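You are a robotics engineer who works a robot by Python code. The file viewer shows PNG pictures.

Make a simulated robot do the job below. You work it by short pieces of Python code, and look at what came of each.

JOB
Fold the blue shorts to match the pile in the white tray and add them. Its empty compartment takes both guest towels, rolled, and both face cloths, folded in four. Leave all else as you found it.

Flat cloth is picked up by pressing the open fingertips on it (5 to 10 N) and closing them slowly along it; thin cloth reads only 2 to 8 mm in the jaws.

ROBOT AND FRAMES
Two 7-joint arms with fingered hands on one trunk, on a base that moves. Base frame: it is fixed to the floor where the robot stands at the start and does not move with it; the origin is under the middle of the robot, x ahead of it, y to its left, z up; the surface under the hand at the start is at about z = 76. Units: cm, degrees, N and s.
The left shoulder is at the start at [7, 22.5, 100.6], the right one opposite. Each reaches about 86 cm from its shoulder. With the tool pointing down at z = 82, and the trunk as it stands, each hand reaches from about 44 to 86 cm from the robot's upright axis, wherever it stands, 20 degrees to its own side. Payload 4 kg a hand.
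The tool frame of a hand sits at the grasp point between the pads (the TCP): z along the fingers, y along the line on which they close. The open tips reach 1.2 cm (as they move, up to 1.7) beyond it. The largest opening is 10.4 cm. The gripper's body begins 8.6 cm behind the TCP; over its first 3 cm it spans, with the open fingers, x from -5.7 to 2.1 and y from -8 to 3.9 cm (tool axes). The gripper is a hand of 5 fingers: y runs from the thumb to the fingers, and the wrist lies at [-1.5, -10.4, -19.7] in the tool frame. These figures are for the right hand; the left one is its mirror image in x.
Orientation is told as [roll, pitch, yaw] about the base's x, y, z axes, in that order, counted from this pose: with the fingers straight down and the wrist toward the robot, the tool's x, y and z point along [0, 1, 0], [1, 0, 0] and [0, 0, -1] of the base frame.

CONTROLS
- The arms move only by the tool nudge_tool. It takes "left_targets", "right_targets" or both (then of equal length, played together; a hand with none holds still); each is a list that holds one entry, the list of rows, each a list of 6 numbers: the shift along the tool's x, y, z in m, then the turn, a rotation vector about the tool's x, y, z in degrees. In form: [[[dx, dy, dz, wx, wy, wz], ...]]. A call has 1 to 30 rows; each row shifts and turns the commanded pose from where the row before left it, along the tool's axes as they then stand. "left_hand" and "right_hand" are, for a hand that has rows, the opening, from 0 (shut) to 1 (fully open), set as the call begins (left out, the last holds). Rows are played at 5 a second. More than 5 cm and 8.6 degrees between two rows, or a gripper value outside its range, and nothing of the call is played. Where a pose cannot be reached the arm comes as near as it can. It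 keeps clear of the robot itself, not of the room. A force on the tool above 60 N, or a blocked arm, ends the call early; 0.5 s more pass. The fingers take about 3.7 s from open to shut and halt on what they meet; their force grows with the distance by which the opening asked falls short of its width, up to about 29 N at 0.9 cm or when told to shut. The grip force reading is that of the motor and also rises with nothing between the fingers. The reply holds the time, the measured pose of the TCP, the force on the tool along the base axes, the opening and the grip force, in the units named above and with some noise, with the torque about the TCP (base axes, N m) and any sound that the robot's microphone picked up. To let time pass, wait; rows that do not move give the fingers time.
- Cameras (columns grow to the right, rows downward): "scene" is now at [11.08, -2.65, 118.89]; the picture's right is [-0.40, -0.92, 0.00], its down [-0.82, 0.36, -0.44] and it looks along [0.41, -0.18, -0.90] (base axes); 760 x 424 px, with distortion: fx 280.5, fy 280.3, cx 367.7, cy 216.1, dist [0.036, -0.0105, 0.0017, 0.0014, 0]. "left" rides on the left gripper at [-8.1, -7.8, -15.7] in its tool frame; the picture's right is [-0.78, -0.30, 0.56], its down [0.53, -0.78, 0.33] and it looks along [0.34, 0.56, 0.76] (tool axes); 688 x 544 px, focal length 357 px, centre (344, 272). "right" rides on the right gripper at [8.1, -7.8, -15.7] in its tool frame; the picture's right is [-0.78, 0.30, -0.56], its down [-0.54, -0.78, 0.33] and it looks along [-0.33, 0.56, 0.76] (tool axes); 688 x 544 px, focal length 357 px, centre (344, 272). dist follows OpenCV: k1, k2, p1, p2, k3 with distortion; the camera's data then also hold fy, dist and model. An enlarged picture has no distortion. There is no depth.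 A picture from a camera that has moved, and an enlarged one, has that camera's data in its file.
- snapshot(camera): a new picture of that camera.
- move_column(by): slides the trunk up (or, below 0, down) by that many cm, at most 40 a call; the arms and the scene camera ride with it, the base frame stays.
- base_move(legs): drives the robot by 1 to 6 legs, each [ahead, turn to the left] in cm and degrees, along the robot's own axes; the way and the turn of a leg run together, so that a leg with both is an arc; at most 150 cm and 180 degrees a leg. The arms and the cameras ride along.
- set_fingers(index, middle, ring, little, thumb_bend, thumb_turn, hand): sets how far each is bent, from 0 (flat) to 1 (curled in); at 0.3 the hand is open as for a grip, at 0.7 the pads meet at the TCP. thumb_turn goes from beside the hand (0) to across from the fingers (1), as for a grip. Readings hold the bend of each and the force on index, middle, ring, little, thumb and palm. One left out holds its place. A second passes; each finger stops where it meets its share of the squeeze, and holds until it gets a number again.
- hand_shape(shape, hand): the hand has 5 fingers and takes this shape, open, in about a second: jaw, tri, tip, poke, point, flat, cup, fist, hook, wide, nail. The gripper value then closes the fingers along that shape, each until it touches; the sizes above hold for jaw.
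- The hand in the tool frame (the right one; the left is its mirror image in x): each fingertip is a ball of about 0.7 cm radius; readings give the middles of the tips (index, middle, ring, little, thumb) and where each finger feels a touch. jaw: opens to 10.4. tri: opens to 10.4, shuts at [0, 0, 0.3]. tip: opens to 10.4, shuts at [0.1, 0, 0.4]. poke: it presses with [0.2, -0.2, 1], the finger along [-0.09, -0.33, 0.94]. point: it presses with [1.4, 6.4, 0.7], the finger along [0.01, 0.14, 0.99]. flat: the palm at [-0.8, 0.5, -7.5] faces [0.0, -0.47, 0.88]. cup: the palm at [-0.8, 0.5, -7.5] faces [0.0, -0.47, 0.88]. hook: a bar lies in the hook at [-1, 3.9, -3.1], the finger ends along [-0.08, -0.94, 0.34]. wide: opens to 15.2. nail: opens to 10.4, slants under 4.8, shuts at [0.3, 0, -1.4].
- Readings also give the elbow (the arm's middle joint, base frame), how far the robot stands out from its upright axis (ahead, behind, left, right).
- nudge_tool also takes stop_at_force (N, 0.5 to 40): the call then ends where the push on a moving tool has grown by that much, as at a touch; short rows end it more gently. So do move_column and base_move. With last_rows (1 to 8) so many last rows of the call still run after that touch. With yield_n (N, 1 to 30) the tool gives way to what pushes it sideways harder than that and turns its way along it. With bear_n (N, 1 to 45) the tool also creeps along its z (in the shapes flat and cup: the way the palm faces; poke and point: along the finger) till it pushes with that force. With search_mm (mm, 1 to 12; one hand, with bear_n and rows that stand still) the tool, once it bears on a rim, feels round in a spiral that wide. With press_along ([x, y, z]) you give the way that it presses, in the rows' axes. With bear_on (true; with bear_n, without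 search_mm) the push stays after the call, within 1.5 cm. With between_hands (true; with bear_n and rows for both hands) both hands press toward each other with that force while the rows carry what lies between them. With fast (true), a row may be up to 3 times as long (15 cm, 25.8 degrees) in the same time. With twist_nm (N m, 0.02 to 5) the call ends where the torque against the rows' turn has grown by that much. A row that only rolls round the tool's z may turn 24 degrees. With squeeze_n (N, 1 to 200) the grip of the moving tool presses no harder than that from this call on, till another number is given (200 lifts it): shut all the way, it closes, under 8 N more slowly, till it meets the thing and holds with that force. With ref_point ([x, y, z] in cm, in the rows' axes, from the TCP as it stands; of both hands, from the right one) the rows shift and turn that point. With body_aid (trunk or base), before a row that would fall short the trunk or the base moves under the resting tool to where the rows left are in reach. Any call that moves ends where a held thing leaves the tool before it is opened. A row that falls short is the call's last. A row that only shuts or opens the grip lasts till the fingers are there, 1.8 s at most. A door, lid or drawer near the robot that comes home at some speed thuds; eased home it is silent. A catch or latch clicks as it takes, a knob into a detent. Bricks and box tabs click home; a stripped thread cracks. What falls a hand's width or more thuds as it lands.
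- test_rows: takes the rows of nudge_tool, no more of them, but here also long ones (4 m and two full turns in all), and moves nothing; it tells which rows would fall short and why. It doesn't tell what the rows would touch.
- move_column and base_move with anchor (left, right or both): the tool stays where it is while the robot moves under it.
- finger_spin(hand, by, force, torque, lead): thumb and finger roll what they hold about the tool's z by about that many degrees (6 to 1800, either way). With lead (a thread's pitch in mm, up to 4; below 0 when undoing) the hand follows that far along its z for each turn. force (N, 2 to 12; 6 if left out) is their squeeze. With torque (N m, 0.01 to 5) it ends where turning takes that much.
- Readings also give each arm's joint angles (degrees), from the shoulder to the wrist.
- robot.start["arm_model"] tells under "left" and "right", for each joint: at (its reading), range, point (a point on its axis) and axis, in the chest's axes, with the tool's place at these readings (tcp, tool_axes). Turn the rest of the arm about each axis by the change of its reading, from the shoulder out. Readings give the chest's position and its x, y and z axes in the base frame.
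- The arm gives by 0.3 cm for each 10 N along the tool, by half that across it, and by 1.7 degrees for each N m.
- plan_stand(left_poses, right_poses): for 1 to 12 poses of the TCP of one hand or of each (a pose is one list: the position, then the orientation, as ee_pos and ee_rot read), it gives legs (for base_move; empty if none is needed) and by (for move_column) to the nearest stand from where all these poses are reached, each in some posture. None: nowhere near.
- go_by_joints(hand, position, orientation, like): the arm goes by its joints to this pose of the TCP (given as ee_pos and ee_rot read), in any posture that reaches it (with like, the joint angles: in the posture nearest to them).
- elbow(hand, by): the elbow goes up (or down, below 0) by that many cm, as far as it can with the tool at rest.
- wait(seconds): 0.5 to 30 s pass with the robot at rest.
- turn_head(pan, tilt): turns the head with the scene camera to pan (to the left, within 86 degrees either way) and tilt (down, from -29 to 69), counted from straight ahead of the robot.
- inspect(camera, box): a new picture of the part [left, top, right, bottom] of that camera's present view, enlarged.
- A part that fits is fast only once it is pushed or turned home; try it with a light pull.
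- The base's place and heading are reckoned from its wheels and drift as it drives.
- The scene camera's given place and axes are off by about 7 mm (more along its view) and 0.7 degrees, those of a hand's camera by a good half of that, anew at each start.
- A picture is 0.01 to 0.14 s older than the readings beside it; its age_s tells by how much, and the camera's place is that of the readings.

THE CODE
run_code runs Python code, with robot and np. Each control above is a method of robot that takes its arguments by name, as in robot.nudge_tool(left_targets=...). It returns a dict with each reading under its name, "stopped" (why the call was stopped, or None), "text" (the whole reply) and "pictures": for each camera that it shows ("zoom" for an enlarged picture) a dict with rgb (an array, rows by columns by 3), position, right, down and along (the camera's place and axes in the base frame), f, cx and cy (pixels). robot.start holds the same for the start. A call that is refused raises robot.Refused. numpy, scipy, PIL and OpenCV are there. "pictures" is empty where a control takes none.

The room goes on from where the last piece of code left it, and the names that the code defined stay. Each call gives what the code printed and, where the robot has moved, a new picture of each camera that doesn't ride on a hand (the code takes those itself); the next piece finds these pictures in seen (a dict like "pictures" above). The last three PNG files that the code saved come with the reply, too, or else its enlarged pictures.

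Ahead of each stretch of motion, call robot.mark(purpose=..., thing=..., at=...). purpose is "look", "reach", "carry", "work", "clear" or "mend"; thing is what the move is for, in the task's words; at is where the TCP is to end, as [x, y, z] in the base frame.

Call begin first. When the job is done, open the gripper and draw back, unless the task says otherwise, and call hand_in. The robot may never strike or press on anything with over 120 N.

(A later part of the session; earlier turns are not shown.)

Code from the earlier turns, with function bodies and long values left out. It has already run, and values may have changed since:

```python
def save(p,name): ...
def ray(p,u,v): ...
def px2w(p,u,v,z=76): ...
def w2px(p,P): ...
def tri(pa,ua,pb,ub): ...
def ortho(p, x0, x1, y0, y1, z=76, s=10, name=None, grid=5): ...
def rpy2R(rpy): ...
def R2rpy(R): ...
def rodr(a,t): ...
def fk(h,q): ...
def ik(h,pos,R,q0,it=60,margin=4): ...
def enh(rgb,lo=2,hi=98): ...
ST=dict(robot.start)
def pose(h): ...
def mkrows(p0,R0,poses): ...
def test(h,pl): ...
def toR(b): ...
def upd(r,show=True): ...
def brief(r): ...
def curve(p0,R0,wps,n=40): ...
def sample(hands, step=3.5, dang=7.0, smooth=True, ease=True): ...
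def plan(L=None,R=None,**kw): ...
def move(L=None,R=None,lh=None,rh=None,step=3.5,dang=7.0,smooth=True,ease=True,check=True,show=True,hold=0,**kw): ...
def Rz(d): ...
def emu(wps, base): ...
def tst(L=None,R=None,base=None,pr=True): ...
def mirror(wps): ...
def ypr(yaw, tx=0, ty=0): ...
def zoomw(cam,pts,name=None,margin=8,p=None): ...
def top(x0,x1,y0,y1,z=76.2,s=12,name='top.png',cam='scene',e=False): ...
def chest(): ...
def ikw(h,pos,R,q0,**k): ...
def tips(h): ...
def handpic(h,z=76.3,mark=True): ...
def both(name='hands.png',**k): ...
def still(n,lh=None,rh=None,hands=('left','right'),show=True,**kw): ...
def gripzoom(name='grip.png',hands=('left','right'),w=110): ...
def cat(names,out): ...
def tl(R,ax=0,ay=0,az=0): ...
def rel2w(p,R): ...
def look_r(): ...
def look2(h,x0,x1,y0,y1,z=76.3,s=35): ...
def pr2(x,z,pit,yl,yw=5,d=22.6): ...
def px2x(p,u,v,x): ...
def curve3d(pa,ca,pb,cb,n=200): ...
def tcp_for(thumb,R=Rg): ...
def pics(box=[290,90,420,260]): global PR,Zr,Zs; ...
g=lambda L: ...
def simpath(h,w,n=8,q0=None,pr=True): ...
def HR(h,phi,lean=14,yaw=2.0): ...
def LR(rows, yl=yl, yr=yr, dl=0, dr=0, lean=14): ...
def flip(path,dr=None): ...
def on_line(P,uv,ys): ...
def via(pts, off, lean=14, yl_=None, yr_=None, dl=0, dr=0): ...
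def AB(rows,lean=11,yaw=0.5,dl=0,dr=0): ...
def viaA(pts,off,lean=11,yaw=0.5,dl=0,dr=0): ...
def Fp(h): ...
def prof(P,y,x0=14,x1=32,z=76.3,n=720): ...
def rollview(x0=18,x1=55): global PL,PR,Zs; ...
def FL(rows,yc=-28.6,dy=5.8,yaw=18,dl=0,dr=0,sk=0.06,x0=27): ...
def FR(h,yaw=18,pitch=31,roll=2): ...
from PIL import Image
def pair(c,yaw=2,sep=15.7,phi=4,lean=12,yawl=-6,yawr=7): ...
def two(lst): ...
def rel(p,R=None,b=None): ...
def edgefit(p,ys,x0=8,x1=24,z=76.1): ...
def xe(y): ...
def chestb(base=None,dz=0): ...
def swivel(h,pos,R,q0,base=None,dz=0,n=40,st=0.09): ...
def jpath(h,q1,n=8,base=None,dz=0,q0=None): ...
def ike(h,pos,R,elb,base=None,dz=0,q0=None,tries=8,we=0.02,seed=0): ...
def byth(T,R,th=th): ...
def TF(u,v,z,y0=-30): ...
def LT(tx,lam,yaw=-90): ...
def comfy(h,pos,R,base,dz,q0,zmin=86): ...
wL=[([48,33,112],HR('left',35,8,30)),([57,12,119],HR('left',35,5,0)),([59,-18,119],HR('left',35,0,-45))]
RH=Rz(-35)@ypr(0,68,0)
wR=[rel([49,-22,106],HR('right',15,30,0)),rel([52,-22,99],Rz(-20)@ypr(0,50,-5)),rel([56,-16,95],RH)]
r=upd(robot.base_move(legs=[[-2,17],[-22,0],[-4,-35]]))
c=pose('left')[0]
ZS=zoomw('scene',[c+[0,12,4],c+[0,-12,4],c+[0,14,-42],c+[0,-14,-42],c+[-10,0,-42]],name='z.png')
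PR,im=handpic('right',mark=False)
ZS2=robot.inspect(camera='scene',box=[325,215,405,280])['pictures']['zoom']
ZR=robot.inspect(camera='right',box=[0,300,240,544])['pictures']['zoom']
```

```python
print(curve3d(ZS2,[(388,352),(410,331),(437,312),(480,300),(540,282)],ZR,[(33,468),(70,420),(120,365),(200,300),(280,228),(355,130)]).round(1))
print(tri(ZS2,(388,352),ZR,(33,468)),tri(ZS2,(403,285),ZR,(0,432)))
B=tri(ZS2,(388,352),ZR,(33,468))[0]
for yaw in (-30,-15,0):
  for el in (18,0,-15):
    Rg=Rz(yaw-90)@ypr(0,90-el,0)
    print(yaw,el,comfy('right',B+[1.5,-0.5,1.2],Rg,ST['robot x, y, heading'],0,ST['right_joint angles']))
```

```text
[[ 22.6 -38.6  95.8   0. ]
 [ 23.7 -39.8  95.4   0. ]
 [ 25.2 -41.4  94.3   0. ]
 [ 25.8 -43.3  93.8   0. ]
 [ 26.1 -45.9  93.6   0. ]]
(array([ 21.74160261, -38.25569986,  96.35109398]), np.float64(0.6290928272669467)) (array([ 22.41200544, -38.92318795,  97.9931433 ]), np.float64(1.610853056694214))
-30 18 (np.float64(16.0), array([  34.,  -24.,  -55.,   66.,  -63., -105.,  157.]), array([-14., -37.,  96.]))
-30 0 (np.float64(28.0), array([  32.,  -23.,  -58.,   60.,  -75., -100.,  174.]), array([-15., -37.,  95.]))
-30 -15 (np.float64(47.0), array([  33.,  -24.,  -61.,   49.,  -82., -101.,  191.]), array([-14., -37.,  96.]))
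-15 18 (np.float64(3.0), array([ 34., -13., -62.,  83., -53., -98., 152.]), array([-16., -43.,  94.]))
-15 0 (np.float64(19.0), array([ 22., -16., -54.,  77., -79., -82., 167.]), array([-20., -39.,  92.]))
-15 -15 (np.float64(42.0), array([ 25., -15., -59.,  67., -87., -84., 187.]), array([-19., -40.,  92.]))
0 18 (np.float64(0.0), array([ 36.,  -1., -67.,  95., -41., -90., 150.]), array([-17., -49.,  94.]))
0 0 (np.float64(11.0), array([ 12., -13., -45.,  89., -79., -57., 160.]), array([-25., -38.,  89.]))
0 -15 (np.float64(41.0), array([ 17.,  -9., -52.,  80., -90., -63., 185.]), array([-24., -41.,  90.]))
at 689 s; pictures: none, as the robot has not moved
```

```python
r=upd(robot.elbow(hand='left',by=-28),False);print(r['stopped'],r['left_joint angles'],r['left_elbow'])
RA=HR('left',30,0,-14);RB=Rz(8-90)@ypr(0,74,0)
wL=[([30,-44,118],RA)];wR=[([16.5,-49,96.5],RB)]
simpath('left',wL);simpath('right',wR+[([25,-47.5,96.8],RB)]);tst(L=wL,R=wR)
```

```text
None [-66.1, 132.2, 74.9, 104.6, 60.6, -25.0, 48.6] [14.3, 8.21, 129.2]
[-62.  143.   72.6 108.9  41.7 -65.5  95.2] 6.82 elbow [ 14.6   2.7 132.5]
[ 36.4  27.6 -69.1 115.3 -30.6 -79.9 157. ] 0.0 elbow [-26.1 -62.9  96.3]
[ 43.2  16.2 -68.2  98.  -27.8 -74.6 156.7] 0.02 elbow [-19.6 -59.3  97.2]
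left hand would fall short: row 1 (row 1: joint 1, 2 at its end (1 is at the shoulder); short by 1.6 cm and 18.0 degrees; another posture of the arm reaches the last pose; with body_aid the robot looks for a place from which the rows are in reach)
at 693 s; pictures: scene
```

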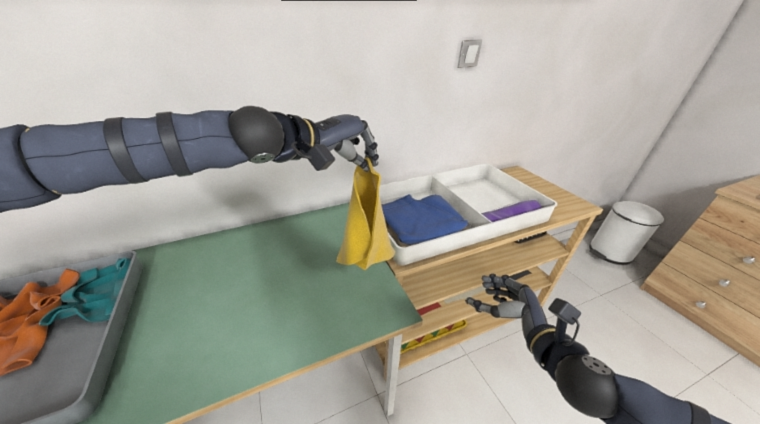

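```python
for tgt,Rt in (([30,-44,118],RA),([31,-32,118],RA),([31,-24,118],HR('left',30,0,-25))):
    s=ike('left',tgt,Rt,rel([30,40,118]),q0=[80,40,-70,110,40,-80,80],tries=1);print(tgt,s)
    if s: jpath('left',s[0][0],n=6)
```

```text
[30, -44, 118] [(array([ 91.,  20., -74.,  95.,  25., -95.,  75.]), array([ 17.,  -9., 121.]), np.float64(0.03))]
tcp [ 28. -41. 119.] elbow [ 14.   8. 129.] wrist [ 21. -22. 129.]
tcp [ 43. -16. 123.] elbow [  7.  19. 130.] wrist [ 25.  -6. 133.]
tcp [ 45.   4. 118.] elbow [  2.  26. 123.] wrist [ 26.   7. 129.]
tcp [ 44.   5. 106.] elbow [  2.  24. 113.] wrist [ 28.   8. 120.]
tcp [ 43. -10. 101.] elbow [  8.  16. 107.] wrist [ 29.  -5. 117.]
tcp [ 39. -30. 106.] elbow [ 15.   4. 110.] wrist [ 25. -23. 123.]
tcp [ 30. -44. 118.] elbow [ 17.  -8. 121.] wrist [ 12. -38. 130.]
[31, -32, 118] [(array([ 84.,  39., -64., 114.,  27., -97.,  69.]), array([ 17.,   2., 118.]), np.float64(0.004))]
tcp [ 28. -41. 119.] elbow [ 14.   8. 129.] wrist [ 21. -22. 129.]
tcp [ 40. -20. 122.] elbow [  8.  18. 132.] wrist [ 23.  -9. 133.]
tcp [ 43.  -2. 121.] elbow [  2.  25. 127.] wrist [ 24.   2. 132.]
tcp [ 42.   3. 113.] elbow [  2.  26. 118.] wrist [ 24.   5. 126.]
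tcp [ 40.  -5. 108.] elbow [  6.  21. 111.] wrist [ 24.  -1. 123.]
tcp [ 37. -19. 110.] elbow [ 12.  13. 111.] wrist [ 21. -14. 125.]
tcp [ 31. -32. 118.] elbow [ 17.   3. 118.] wrist [ 13. -26. 130.]
[31, -24, 118] [(array([ 64.,  52., -38., 123.,  35., -86.,  50.]), array([ 14.,  11., 112.]), np.float64(0.021))]
tcp [ 28. -41. 119.] elbow [ 14.   8. 129.] wrist [ 21. -22. 129.]
tcp [ 37. -24. 123.] elbow [  9.  17. 132.] wrist [ 22. -11. 133.]
tcp [ 40.  -9. 123.] elbow [  4.  23. 129.] wrist [ 22.  -1. 133.]
tcp [ 40.  -1. 119.] elbow [  1.  26. 122.] wrist [ 21.   4. 130.]
tcp [ 38.  -3. 114.] elbow [  3.  25. 115.] wrist [ 20.   2. 127.]
tcp [ 36. -12. 114.] elbow [  8.  19. 111.] wrist [ 19.  -5. 127.]
tcp [ 31. -24. 118.] elbow [ 14.  11. 112.] wrist [ 15. -15. 130.]
at 693 s; pictures: none, as the robot has not moved
```

```python
robot.mark(purpose='mend',thing='left arm posture, holding the yellow face cloth',at=[33,-22,118])
for tgt,Rt in (([31,-30,119],HR('left',30,0,-20)),([32,-23,119],HR('left',30,0,-25)),([35,-15,119],HR('left',30,0,-25)),([38,-8,119],HR('left',30,0,-25))):
    s=ike('left',tgt,Rt,rel([28,45,116]),q0=[70,50,-50,115,35,-80,60],tries=1)
    try:
        r=robot.go_by_joints(hand='left',position=tgt,orientation=[float(a) for a in R2rpy(Rt)],like=[float(a) for a in s[0][0]]);upd(r);print(tgt,s,r['left_joint angles'],r['left_elbow']);break
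    except robot.Refused as e: print(tgt,'refused',e)
```

```text
[31, -30, 119] refused it found no way there; nothing moved
[32, -23, 119] refused it found no way there; nothing moved
[35, -15, 119] refused it found no way there; nothing moved
t 694.9 stopped: None base [-32.65, -19.27, -27.3] chest z 120.15
  L [38.07, -7.96, 118.94] [0.1, -30.1, -24.9] F [-0.1, -0.7, 2.3] open 0.0 grip 9.8 [0.1, 0.1, 0.0, 0.0, 0.0, 0.0]
  R [9.88, -59.04, 94.93] [68.0, 0.0, -62.3] F [0.4, 0.3, 1.5] open 5.62 grip 0.0 [0.1, 0.0, 0.1, 0.1, 0.0, 0.0]
  > stops so far: 2
[38, -8, 119] [(array([ 39.,  50.,   8., 113.,  46., -84.,  14.]), array([  9.,  13., 105.]), np.float64(0.033))] [-11.0, 100.1, 23.7, 112.7, 61.7, -41.7, 46.4] [1.9, 25.0, 126.2]
at 695 s; pictures: scene
```

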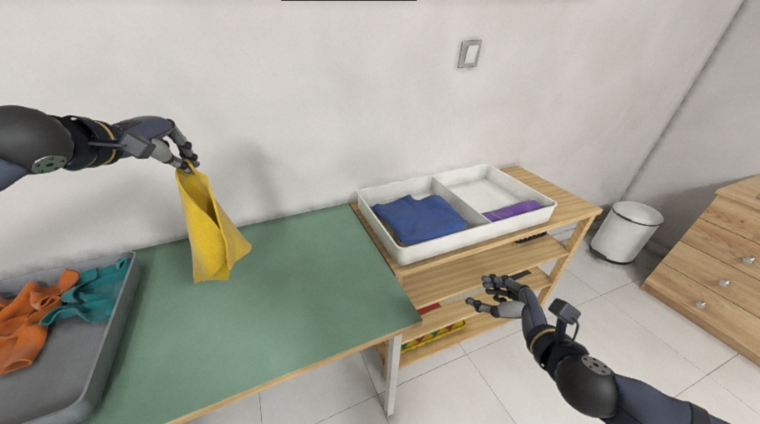

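```python
r=upd(robot.elbow(hand='left',by=-20),False);print(r['stopped'],r['left_joint angles'],r['left_elbow'])
wL=[([30,-42,118],RA)];wR=[([16.5,-47,96.5],RB)]
simpath('left',wL);simpath('right',wR+[([25,-45.5,96.8],RB)]);tst(L=wL,R=wR)
```

```text
None [-63.0, 94.6, 81.4, 112.7, 60.6, -49.3, 40.6] [3.2, 24.8, 122.0]
[-62.  143.   72.9 109.5  42.1 -68.7  94.8] 5.4 elbow [ 14.6   2.7 132.6]
[ 36.   24.7 -70.2 114.9 -32.3 -82.1 156.3] 0.0 elbow [-25.3 -61.6  95.7]
[ 42.7  13.6 -68.8  97.4 -29.3 -76.4 156.4] 0.02 elbow [-19.  -57.9  96.8]
left hand would fall short: row 1 (row 1: joint 1, 2 at its end (1 is at the shoulder); short by 4.8 cm and 2.0 degrees; another posture of the arm reaches the last pose; with body_aid the robot looks for a place from which the rows are in reach)
at 700 s; pictures: scene
```

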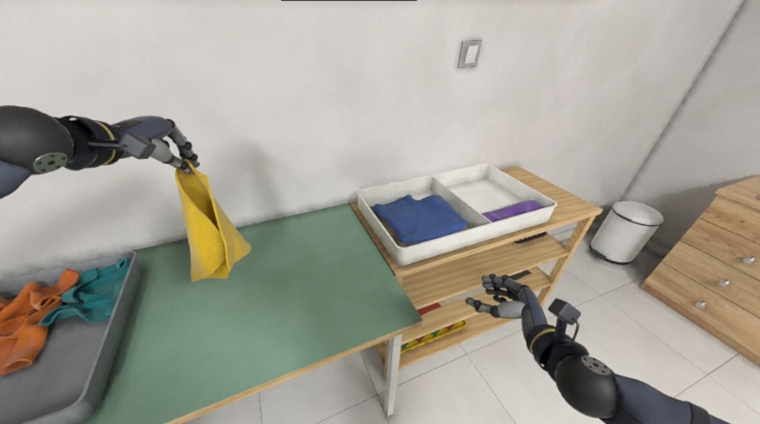

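```python
for tgt,Rt in (([37,-10,118],HR('left',30,0,-22)),([35,-18,118],HR('left',30,0,-20)),([33,-26,118],HR('left',30,0,-18))):
    s=ike('left',tgt,Rt,rel([22,52,118]),q0=[80,70,-70,115,50,-60,50],tries=1);print(tgt,s)
    if s: jpath('left',s[0][0],n=4)
```

```text
[37, -10, 118] [(array([ 45.,  73., -19., 117.,  50., -66.,  39.]), array([  6.,  22., 114.]), np.float64(0.011))]
tcp [ 38.  -8. 119.] elbow [  3.  25. 122.] wrist [ 22.   1. 131.]
tcp [ 38.  -3. 119.] elbow [  1.  26. 121.] wrist [ 21.   5. 131.]
tcp [ 38.  -1. 117.] elbow [  1.  26. 117.] wrist [ 20.   5. 129.]
tcp [ 38.  -4. 116.] elbow [  3.  25. 115.] wrist [ 20.   3. 129.]
tcp [ 37. -10. 118.] elbow [  6.  22. 114.] wrist [ 20.  -2. 130.]
[35, -18, 118] [(array([ 75.,  67., -54., 120.,  41., -74.,  56.]), array([ 11.,  18., 118.]), np.float64(0.0))]
tcp [ 38.  -8. 119.] elbow [  3.  25. 122.] wrist [ 22.   1. 131.]
tcp [ 38.  -2. 117.] elbow [  1.  26. 120.] wrist [ 21.   5. 130.]
tcp [ 37.  -3. 114.] elbow [  2.  26. 116.] wrist [ 20.   4. 127.]
tcp [ 37. -10. 114.] elbow [  6.  22. 114.] wrist [ 20.  -2. 127.]
tcp [ 35. -18. 117.] elbow [ 11.  18. 118.] wrist [ 18. -10. 129.]
[33, -26, 118] [(array([ 89.,  54., -70., 118.,  35., -83.,  68.]), array([ 15.,  11., 120.]), np.float64(0.011))]
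tcp [ 38.  -8. 119.] elbow [  3.  25. 122.] wrist [ 22.   1. 131.]
tcp [ 38.   0. 115.] elbow [ -0.  27. 118.] wrist [ 21.   6. 128.]
tcp [ 38.  -4. 110.] elbow [  2.  24. 112.] wrist [ 21.   3. 124.]
tcp [ 36. -16. 111.] elbow [  9.  18. 112.] wrist [ 21.  -8. 125.]
tcp [ 33. -26. 118.] elbow [ 15.  11. 120.] wrist [ 15. -19. 130.]
at 700 s; pictures: none, as the robot has not moved
```

```python
tgt,Rt=[35,-18,118],HR('left',30,0,-20)
try:
    r=robot.go_by_joints(hand='left',position=tgt,orientation=[float(a) for a in R2rpy(Rt)],like=[75.,67.,-54.,120.,41.,-74.,56.]);upd(r);print(r['left_joint angles'],r['left_elbow'])
except robot.Refused as e: print(tgt,'refused',e)
simpath('left',wL);tst(L=wL,R=wR)
```

```text
t 705.7 stopped: None base [-32.65, -19.27, -27.3] chest z 119.91
  L [35.06, -17.93, 118.0] [0.1, -30.0, -20.0] F [-1.7, -1.5, 2.6] open 0.0 grip 10.4 [0.0, 0.1, 0.0, 0.0, 0.1, 0.0]
  R [9.89, -59.07, 94.97] [68.0, 0.0, -62.3] F [0.9, 1.3, 1.4] open 5.62 grip 0.0 [0.1, 0.1, 0.0, 0.0, 0.1, 0.0]
  > stops so far: 2
[76.8, 67.2, -54.8, 119.5, 41.3, -73.6, 56.1] [10.6, 17.6, 117.8]
[ 86.1  21.6 -67.5  98.9  21.2 -98.1  70.1] 0.0 elbow [ 17.   -7.5 118.6]
every row is in reach
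at 706 s; pictures: scene
```

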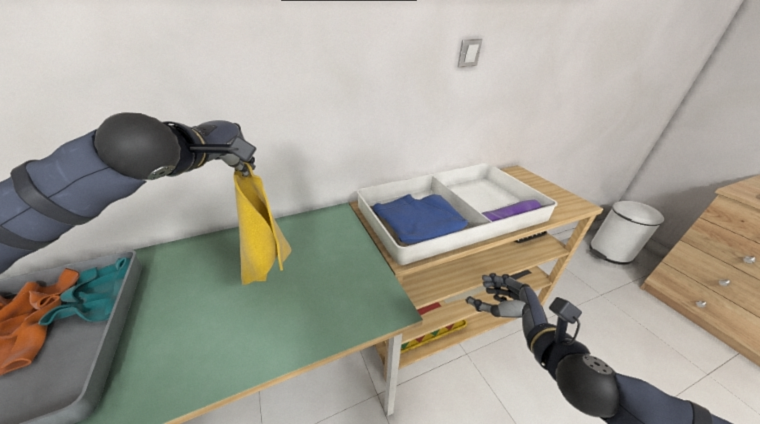

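```python
robot.mark(purpose='reach',thing='yellow face cloth, second corner',at=[25,-45.5,96.8])
RA=HR('left',30,0,-17)
wL=[([30,-42,118],RA)];wR=[([16,-47.3,96.5],RB)]
r=move(L=wL,R=wR,rh=0.42,step=2.5,hold=5)
c=pose('left')[0]
ZS=zoomw('scene',[c+[0,12,-14],c+[0,-12,-14],c+[0,12,-36],c+[0,-12,-36],c+[-14,-8,-26]],margin=2);Image.fromarray(enh(ZS['rgb'])).save('z.png')
PR,im=handpic('right',mark=False);Image.fromarray((255*(im/255.)**0.8).astype(np.uint8)).save('r.png')
```

```text
t 710.1 stopped: None base [-32.65, -19.27, -27.3] chest z 119.9
  L [29.97, -42.06, 118.1] [-0.1, -30.0, -17.2] F [-1.6, 0.4, 2.6] open 0.0 grip 9.5 [0.1, 0.0, 0.0, 0.0, 0.0, 0.1]
  R [15.96, -47.32, 96.48] [73.9, 0.0, -81.9] F [-0.2, 0.5, 1.3] open 4.42 grip 0.1 [0.0, 0.0, 0.1, 0.1, 0.0, 0.1]
  > left joints allow a turn about the tool's z of: [190.0, -120.0]
  > right joints allow a turn about the tool's z of: [90.0, -360.0]
  > stops so far: 2
at 712 s; pictures: scene, z.png, r.png
```

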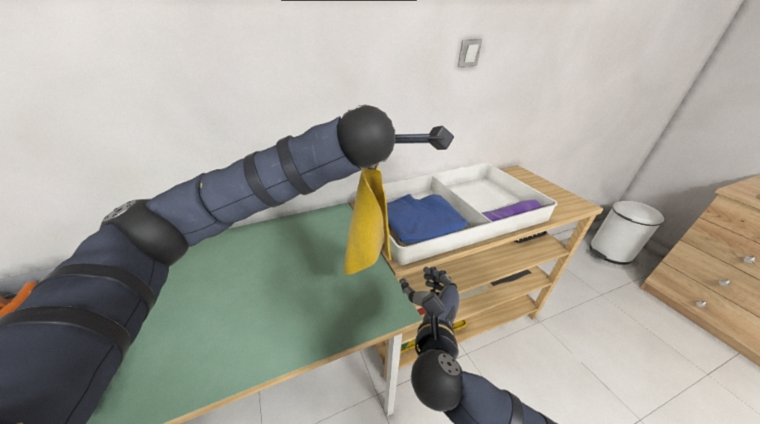

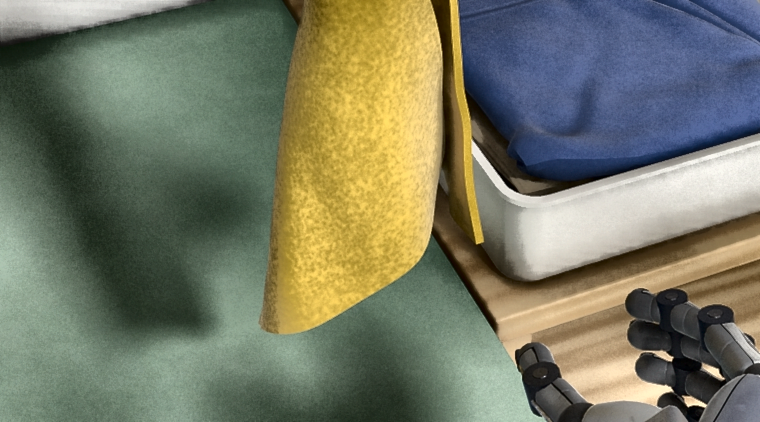

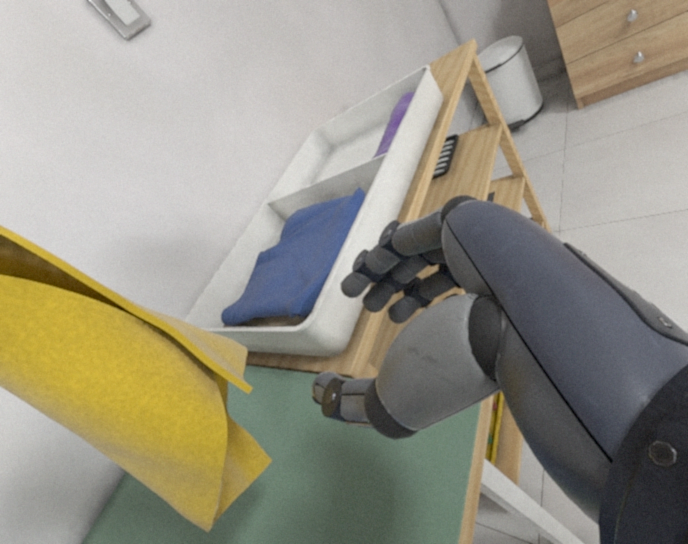

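```python
B,e=tri(ZS,(481,242),PR,(251,391));print(B,e)
ZR=robot.inspect(camera='right',box=[120,280,340,454])['pictures']['zoom'];Image.fromarray(enh(ZR['rgb'])).save('r.png')
print(tri(ZS,(272,333),PR,(209,530)),tri(ZS,(422,262),PR,(226,415)))
print(tips('right').round(1))
```

```text
[ 22.71436292 -44.22827046  96.36643652] 2.1078594703351534
(array([ 26.40441159, -35.12404994,  90.71610117]), np.float64(0.10839794825550311)) (array([ 23.3662337 , -41.87892695,  96.06192531]), np.float64(0.567604773755608))
[[ 17.  -50.   96.9]
 [ 16.5 -50.2  95.3]
 [ 15.6 -50.4  93.7]
 [ 14.1 -50.7  92.8]
 [ 15.9 -44.2  96.4]]
at 715 s; pictures: r.png
```

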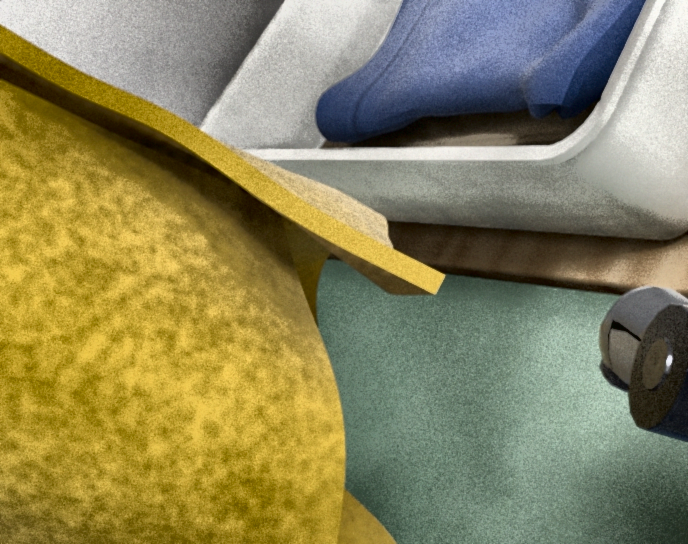

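```python
ZS=robot.inspect(camera='scene',box=[340,220,450,300])['pictures']['zoom'];Image.fromarray(enh(ZS['rgb'])).save('z.png')
ZR=robot.inspect(camera='right',box=[120,280,340,454])['pictures']['zoom'];Image.fromarray(enh(ZR['rgb'])).save('r.png')
print(w2px(ZS,tips('right')).round(0),w2px(ZR,tips('right')).round(0))
```

```text
[[537. 265.]
 [542. 300.]
 [551. 340.]
 [573. 380.]
 [418. 329.]] [[695.  36.]
 [768.  77.]
 [850. 116.]
 [945. 131.]
 [614. 354.]]
at 716 s; pictures: z.png, r.png
```

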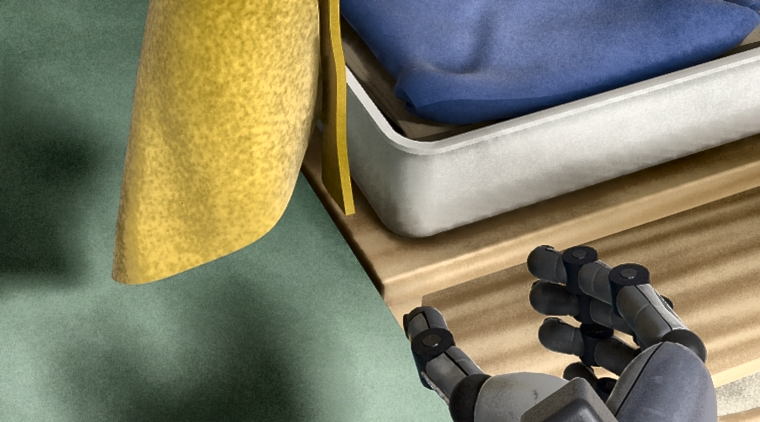

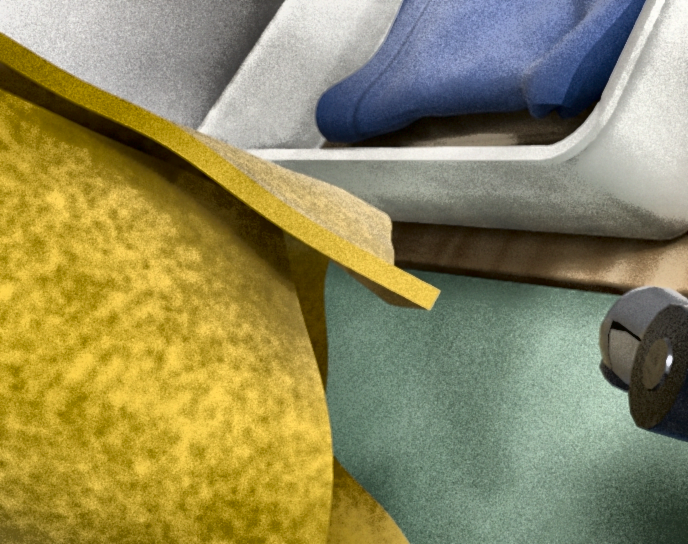

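```python
print(tri(ZS,(350,213),ZR,(435,298)),tri(ZS,(343,215),ZR,(415,313)))
print('hem up',curve3d(ZS,[(341,215),(334,150),(333,70)],ZR,[(415,313),(270,225),(150,145),(-20,55)]).round(1))
print('left wing',curve3d(ZS,[(265,232),(285,200)],ZR,[(310,560),(312,480),(300,380),(275,300)]).round(1))
```

```text
(array([ 24.34688906, -44.88335453,  94.55854682]), np.float64(0.16991059272940068)) (array([ 23.81606121, -44.31272375,  95.14322844]), np.float64(0.13089425611703054))
hem up [[ 23.8 -44.3  95.2   0. ]
 [ 25.4 -44.5  97.7   0. ]
 [ 26.3 -44.7 101.4   0. ]]
left wing [[ 23.8 -40.7  95.4   0. ]
 [ 24.8 -42.   96.    0. ]]
at 716 s; pictures: none, as the robot has not moved
```

```python
RB2=Rz(1-90)@ypr(0,72,0)
wR=[([20.8,-45.3,96.9],RB2),([26.2,-45.15,95.8],RB2)]
simpath('right',wR)
r=move(R=wR,rh=0.2,step=1.2,hold=2,show=False);print(r['stopped'],r['right_opening'],tips('right').round(1))
ZS=robot.inspect(camera='scene',box=[340,220,450,300])['pictures']['zoom'];Image.fromarray(enh(ZS['rgb'])).save('z.png')
ZR=robot.inspect(camera='right',box=[220,250,440,424])['pictures']['zoom'];Image.fromarray(enh(ZR['rgb'])).save('r.png')
```

```text
[ 34.7  10.6 -63.7 104.2 -36.2 -86.3 149.2] 0.02 elbow [-21.1 -55.   93.5]
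[ 38.9   5.1 -62.9  90.7 -35.2 -80.2 152.1] 0.01 elbow [-17.8 -53.1  94.8]
None 1.96 [[ 26.8 -47.   96.2]
 [ 26.3 -47.   94.7]
 [ 25.4 -46.9  93.2]
 [ 23.9 -47.3  92.2]
 [ 26.5 -43.4  95.7]]
at 720 s; pictures: scene, z.png, r.png
```

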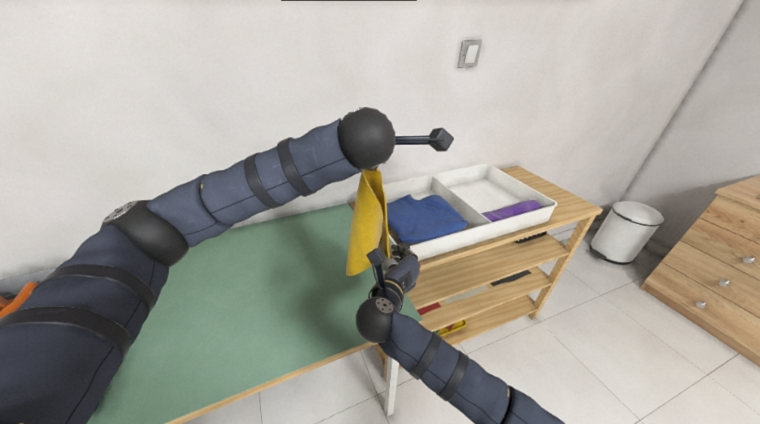

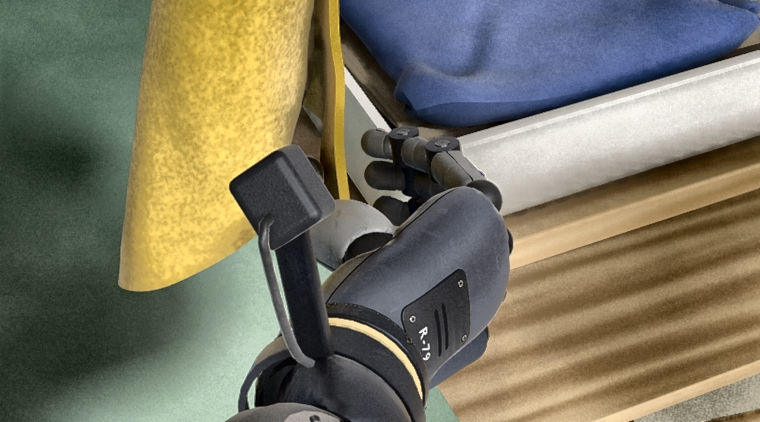

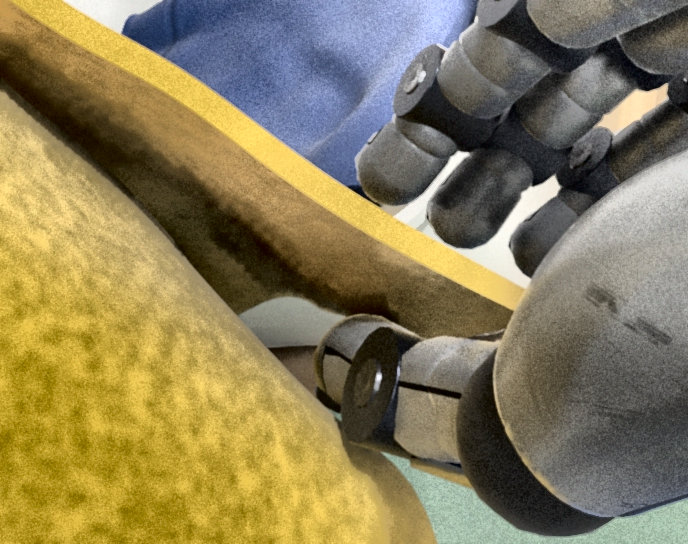

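```python
def px2y(P,u,v,y):
    o=np.array(P['position']);d=ray(P,u,v);return (o+d*(y-o[1])/d[1]).round(1)
for y in (-44.4,-44.8,-45.2):
    print(y,'hem',[px2y(ZR,u-15,v+12,y).tolist() for u,v in ((515,310),(400,245),(300,185))],'bottom',[px2y(ZR,u-15,v+12,y).tolist() for u,v in ((430,337),(345,313),(285,296))])
```

```text
-44.4 hem [[23.6, -44.4, 95.6], [24.5, -44.4, 97.5], [25.1, -44.4, 99.2]] bottom [[26.0, -44.4, 94.6], [27.3, -44.4, 95.4], [28.2, -44.4, 96.0]]
-44.8 hem [[24.2, -44.8, 94.8], [25.1, -44.8, 96.9], [25.8, -44.8, 98.7]] bottom [[26.7, -44.8, 93.8], [28.1, -44.8, 94.7], [29.1, -44.8, 95.3]]
-45.2 hem [[24.8, -45.2, 94.1], [25.7, -45.2, 96.3], [26.4, -45.2, 98.2]] bottom [[27.4, -45.2, 93.0], [28.9, -45.2, 93.9], [30.0, -45.2, 94.6]]
at 720 s; pictures: none, as the robot has not moved
```

```python
r=still(6,rh=0.0,hands=('right',),squeeze_n=11,show=False);print(r['right_opening'],r['right_finger_force'])
p=robot.snapshot(camera='scene')['pictures']['scene']
k=edgefit(p,range(-46,10,4),x0=8,x1=22)
print('AB',np.linalg.norm(pose('left')[0]-pose('right')[0]))
ZR=robot.inspect(camera='right',box=[220,250,440,424])['pictures']['zoom'];Image.fromarray(enh(ZR['rgb'])).save('r.png')
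Z=top(10,50,-60,-10,z=76.1,s=14)
```

```text
0.0 11.2
[[-34.0, 17.4], [-30.0, 17.15], [-26.0, 16.9], [-22.0, 16.65], [-18.0, 16.45], [-14.0, 16.2], [-10.0, 16.0], [-6.0, 15.8], [-2.0, 15.55], [2.0, 15.35], [6.0, 15.05]]
[-0.05715909 15.42704545]
AB 22.77789279103753
at 722 s; pictures: scene, r.png, top.png
```

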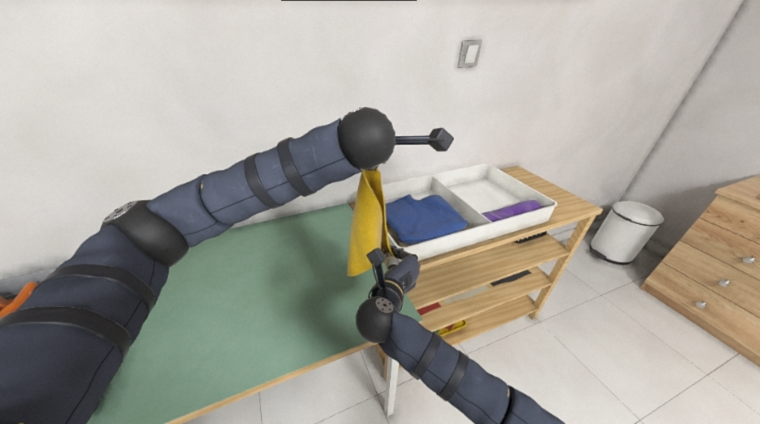

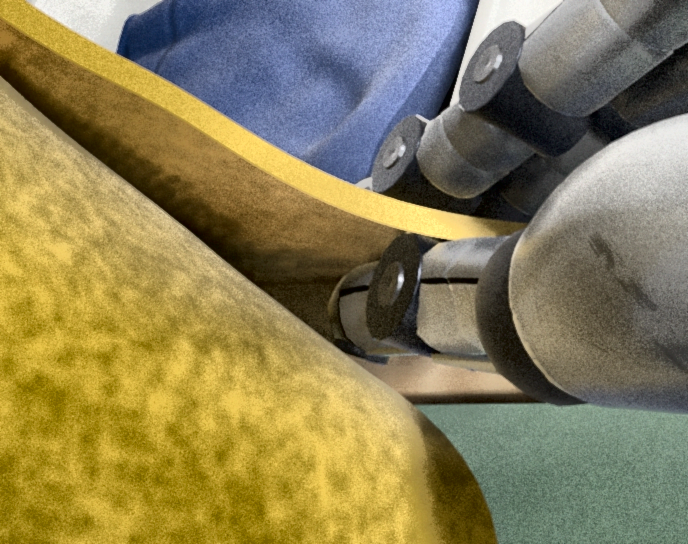

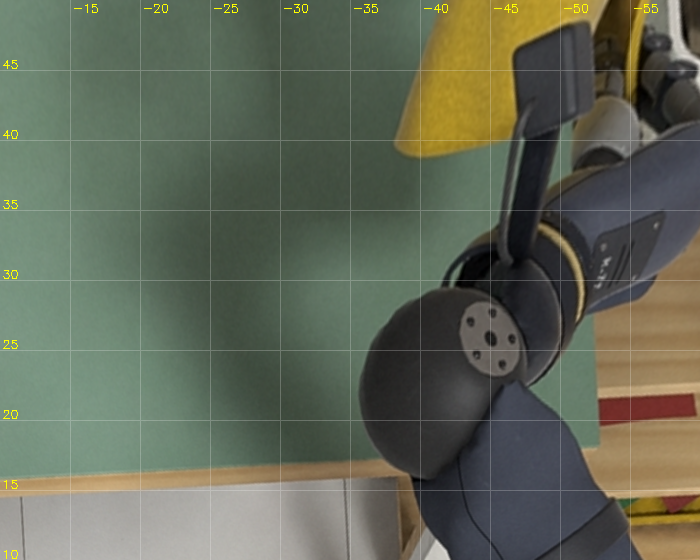

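```python
def xe(y): return 15.43-0.057*y
TA=3.3
robot.mark(purpose='work',thing='yellow face cloth: first fold',at=list(TF(22.3,0,105)))
def span(c,th,az,d=22.3):
    u=Rz(az)@np.array([np.sin(np.radians(th)),0,np.cos(np.radians(th))]);c=np.array(c,float);return c+u*d/2,c-u*d/2
from scipy.spatial.transform import Slerp,Rotation as Rot
def sl(R0,R1,t): return Slerp([0,1],Rot.from_matrix([R0,R1]))(t).as_matrix()
RL0,RR0=pose('left')[1],pose('right')[1];RL1,RR1=LT(-12,22),LT(12,32,-64)
cE=TF(11,0,105);wL=[];wR=[]
for t,th,az,c in ((0.3,32,18,[28.2,-39.5,107.2]),(0.6,58,8,[28.1,-35,107]),(0.85,79,4,[28.1,-31.5,106]),(1,90,TA,cE)):
    a,b=span(c,th,az,22.0);wL.append((a,sl(RL0,RL1,t)));wR.append((b,sl(RR0,RR1,t)))
simpath('left',wL);simpath('right',wR);tst(L=wL,R=wR)
```

```text
[ 83.5  37.8 -65.1 102.3  35.8 -72.8  46.1] 0.0 elbow [ 17.1   1.9 117.9]
[ 81.6  47.3 -66.3  95.8  57.6 -53.1  12.8] 0.0 elbow [ 15.9   7.3 117.5]
[ 78.8  50.5 -67.2  87.9  80.6 -47.7 -23. ] 0.0 elbow [ 15.2   9.1 116.5]
[ 76.   51.2 -66.1  83.4  92.  -50.3 -43.5] 0.02 elbow [ 14.8   9.6 115.5]
[ 40.3   6.8 -64.2 103.1 -25.1 -88.5 134.8] 0.02 elbow [-17.7 -54.3  95.6]
[  44.5    3.3  -64.6  112.1  -15.1 -101.5  119.5] 0.02 elbow [-15.2 -53.3  97.2]
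[  49.9   -3.2  -63.   112.4   -6.4 -110.9  109.3] 0.02 elbow [-11.8 -50.9  99.7]
[  38.6  -16.8  -51.6  109.5  -20.6 -111.    85. ] 0.0 elbow [-13.1 -41.9  96.6]
every row is in reach
at 722 s; pictures: scene
```

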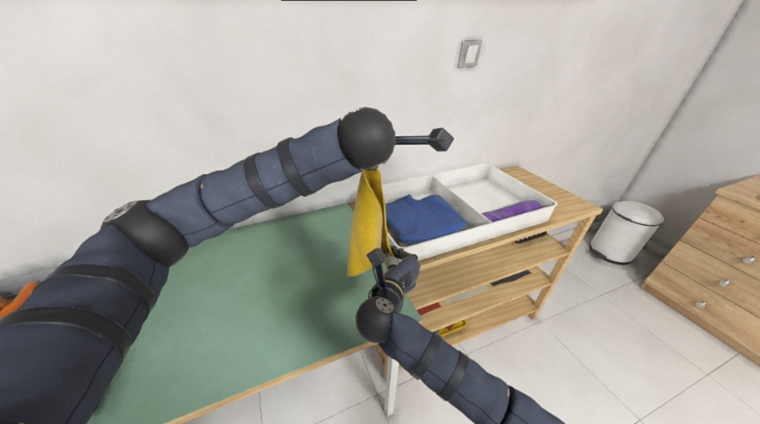

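```python
RR1=LT(28,33,-70);VT=-2.5
cE=TF(11,VT,105);wL=[];wR=[]
for t,th,az,c in ((0.3,32,18,[28.2,-40.2,107.2]),(0.6,58,8,[28.1,-36.5,107]),(0.85,79,4,[28.1,-33.6,106]),(1,90,TA,cE)):
    a,b=span(c,th,az,22.0);wL.append((a,sl(RL0,RL1,t)));wR.append((b,sl(RR0,RR1,t)))
simpath('right',wR)
r=move(L=wL,R=wR,step=2.2,dang=6,hold=4);print(r['right_joint angles'],r['left_joint angles'])
ZS=zoomw('scene',[[12,-32,108],[44,-32,108],[12,-32,76],[44,-32,76],[12,-50,76],[44,-50,76]],name='z.png')
PL,PR=both(mark=False)
```

```text
[ 39.7   9.3 -61.8 105.1 -20.4 -84.7 136. ] 0.02 elbow [-18.7 -55.5  95.5]
[ 43.5   8.8 -59.2 115.5  -4.5 -94.6 122.7] 0.03 elbow [-17.1 -56.   97. ]
[  48.7    4.7  -55.4  116.5    9.2 -102.1  114.4] 0.02 elbow [-14.1 -55.   99.2]
[  51.8    1.8  -53.   113.6   16.8 -104.6  109.9] 0.01 elbow [-12.3 -54.  100.7]
t 725.9 stopped: None base [-32.65, -19.27, -27.3] chest z 120.09
  L [39.08, -31.26, 104.99] [22.2, -11.4, -91.1] F [-5.1, 0.3, 2.2] open 0.0 grip 10.5 [0.0, 0.0, 0.0, 0.0, 0.0, 0.0]
  R [17.3, -32.46, 104.96] [41.2, 10.5, -54.2] F [4.8, -1.2, -0.2] open 0.0 grip 11.2 [0.0, 0.0, 0.0, 0.0, 0.0, 0.0]
  > left joints allow a turn about the tool's z of: [130.0, -200.0]
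  > right joints allow a turn about the tool's z of: [60.0, -340.0]
  > stops so far: 2
[58.4, 6.2, -59.2, 113.6, 23.5, -101.6, 118.0] [76.9, 47.7, -67.0, 81.4, 90.1, -49.9, -41.4]
at 727 s; pictures: scene, z.png, hands.png
```

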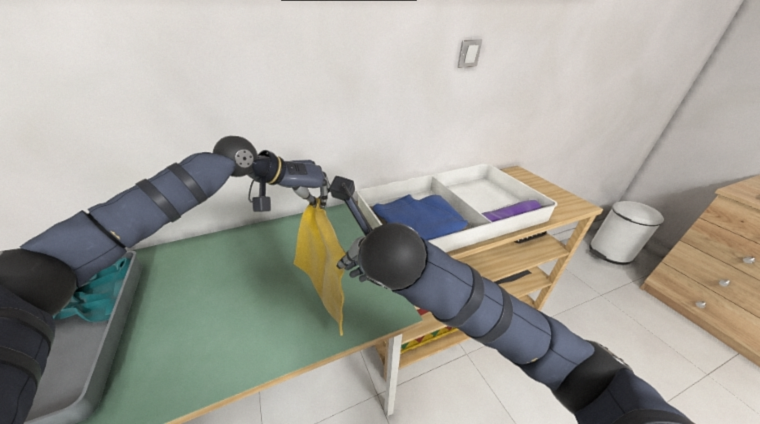

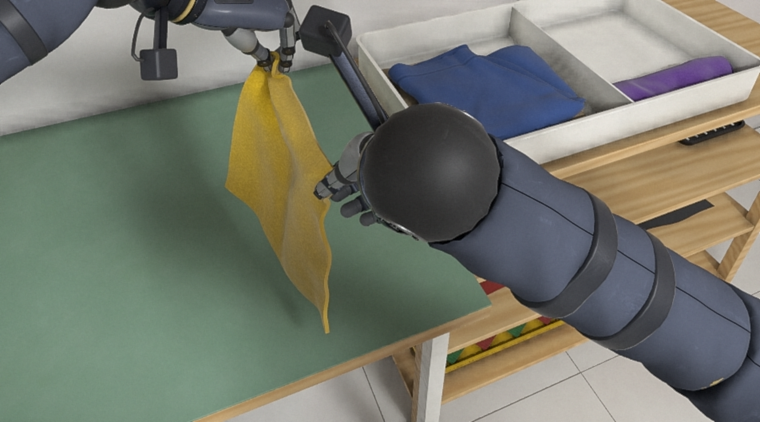

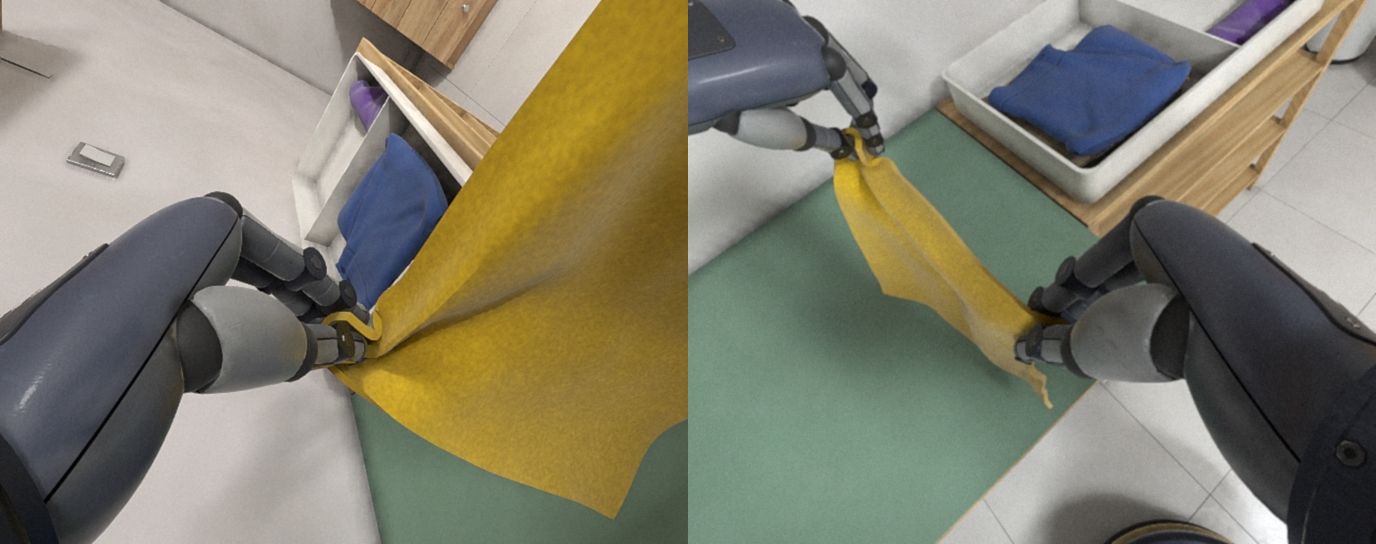

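```python
print('D',tri(ZS,(226,186),PR,(195,294)),tri(PL,(614,518),PR,(195,294)),tri(PL,(614,518),ZS,(226,186)))
print('C',tri(ZS,(327,333),PR,(364,408)))
def uv(P,y0=-30): return (Rz(-TA)@(np.array(P,float)-[xe(y0),y0,0])).round(1)
print(uv(pose('left')[0]),uv(pose('right')[0]),uv(tri(PL,(614,518),PR,(195,294))[0]),uv(tri(ZS,(327,333),PR,(364,408))[0]))
```

```text
D (array([ 38.8389234 , -23.52024022,  87.2808954 ]), np.float64(0.0661643744908942)) (array([ 41.47247478, -22.68213942,  83.64531402]), np.float64(0.2825351462227898)) (array([ 40.4116401 , -22.97889937,  85.70322423]), np.float64(0.9940617590230455))
C (array([ 16.96601039, -31.03919947,  83.07963111]), np.float64(0.07235815272961414))
[ 21.8  -2.5 105. ] [  0.   -2.5 105. ] [24.7  5.9 83.6] [-0.2 -1.  83.1]
at 727 s; pictures: none, as the robot has not moved
```

```python
ZS=zoomw('scene',[[12,-32,108],[44,-32,108],[12,-32,76],[44,-32,76],[12,-50,76],[44,-50,76]],name='z.png')
PL,PR=both(mark=False)
```

```text
at 727 s; pictures: z.png, hands.png
```

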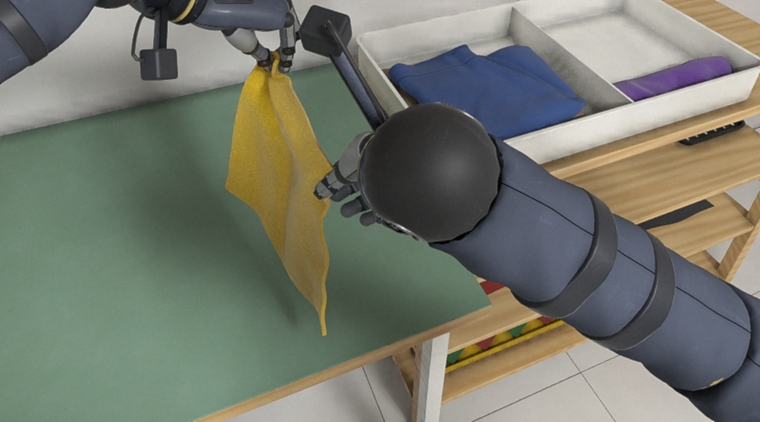

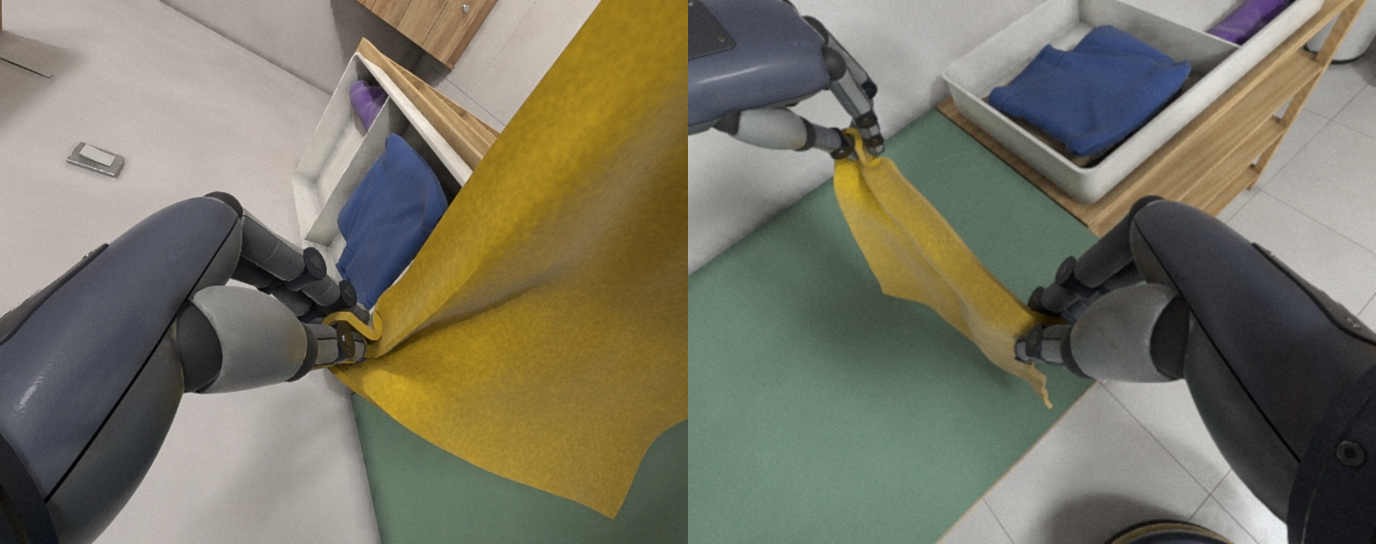

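```python
def LP(rows,uL=21.3,uR=-0.3,dv=0):
    # rows: v,z,t ; t=0 hanging, 1 at the end of the fold
    out={'L':[],'R':[]}
    for v,z,t in rows:
        out['L'].append((TF(uL,v+dv,z),sl(LT(-12,22),LT(-42,16),t)));out['R'].append((TF(uR,v,z),sl(LT(28,33,-70),LT(8,45,-35),t)))
    return out
W=LP([(-0.3,101,0),(-1.5,97.2,0),(-6,94.3,-0.15),(-12.3,92.8,-0.3),(-14.3,90,-0.2),(-15,87,0)])
simpath('right',W['R']+LP([(-10,85.7,.4),(-4.3,78.4,1)])['R']);simpath('left',W['L']+LP([(-10,85.7,.4),(-4.3,78.4,1)])['L'])
```

```text
Traceback (most recent call last):
  File "code239", line 8, in <module>
    W=LP([(-0.3,101,0),(-1.5,97.2,0),(-6,94.3,-0.15),(-12.3,92.8,-0.3),(-14.3,90,-0.2),(-15,87,0)])
  File "code239", line 6, in LP
    out['L'].append((TF(uL,v+dv,z),sl(LT(-12,22),LT(-42,16),t)));out['R'].append((TF(uR,v,z),sl(LT(28,33,-70),LT(8,45,-35),t)))
                                   ~~^^^^^^^^^^^^^^^^^^^^^^^^^
  File "code235", line 8, in sl
    def sl(R0,R1,t): return Slerp([0,1],Rot.from_matrix([R0,R1]))(t).as_matrix()
                            ~~~~~~~~~~~~~~~~~~~~~~~~~~~~~~~~~~~~~^^^
ValueError: Interpolation times must be within the range [0, 1], both inclusive.
at 727 s; pictures: none, as the robot has not moved
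```

```python
def sl(R0,R1,t): return Rot.from_rotvec(t*Rot.from_matrix(R1@R0.T).as_rotvec()).as_matrix()@R0
W=LP([(-0.3,101,0),(-1.5,97.2,0),(-6,94.3,-0.15),(-12.3,92.8,-0.3),(-14.3,90,-0.2),(-15,87,0)])
simpath('right',W['R']+LP([(-10,85.7,.4),(-4.3,78.4,1)])['R']);simpath('left',W['L']+LP([(-10,85.7,.4),(-4.3,78.4,1)])['L'])
tst(**W)
```

```text
[ 54.5   5.3 -64.2 113.   18.5 -99.  120.7] 0.01 elbow [-12.5 -56.  101.7]
[ 51.    8.8 -66.4 112.3  15.9 -93.3 120.8] 0.01 elbow [-14.6 -57.1 100. ]
[ 47.6  15.2 -61.8 110.6  21.7 -87.  119.3] 0.01 elbow [-17.7 -59.7  99. ]
[ 46.2  22.2 -55.5 107.1  31.4 -81.1 114.9] 0.02 elbow [-20.7 -62.7  99.4]
[ 43.8  25.1 -57.2 105.7  27.5 -74.6 112. ] 0.01 elbow [-22.5 -63.4  98.8]
[ 40.9  26.6 -61.  105.   17.6 -67.6 110.5] 0.01 elbow [-24.1 -63.5  97.8]
[ 37.2  22.2 -69.6 106.5  -6.3 -66.6 112. ] 0.0 elbow [-23.9 -60.8  95.6]
[ 30.   15.  -82.4  90.8 -46.4 -58.3 121.3] 0.0 elbow [-24.8 -55.7  92.2]
[ 72.   51.5 -67.5  84.9  90.3 -45.7 -43.4] 0.01 elbow [ 14.5   9.9 114. ]
[ 68.8  49.3 -68.7  82.8  88.8 -41.8 -44.5] 0.0 elbow [ 14.5   8.9 112.5]
[ 70.6  40.7 -73.   76.8  79.5 -41.9 -37.3] 0.01 elbow [ 15.8   4.1 111.9]
[ 73.5  28.2 -76.3  65.4  73.1 -43.8 -32.5] 0.02 elbow [ 16.4  -3.3 112. ]
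[ 70.4  24.7 -75.3  59.6  75.8 -38.9 -37.9] 0.01 elbow [ 15.8  -5.  110.3]
[ 65.2  23.5 -71.1  55.   84.6 -33.1 -50.9] 0.03 elbow [ 14.8  -5.2 107.6]
[ 53.2  30.5 -56.3  58.8 105.4 -33.9 -78.7] 0.0 elbow [ 12.8   0.3 103.4]
[  45.2   21.3  -32.4   26.8  130.2  -60.6 -125.9] 0.01 elbow [10.1 -3.2 99.3]
every row is in reach
at 727 s; pictures: scene
```

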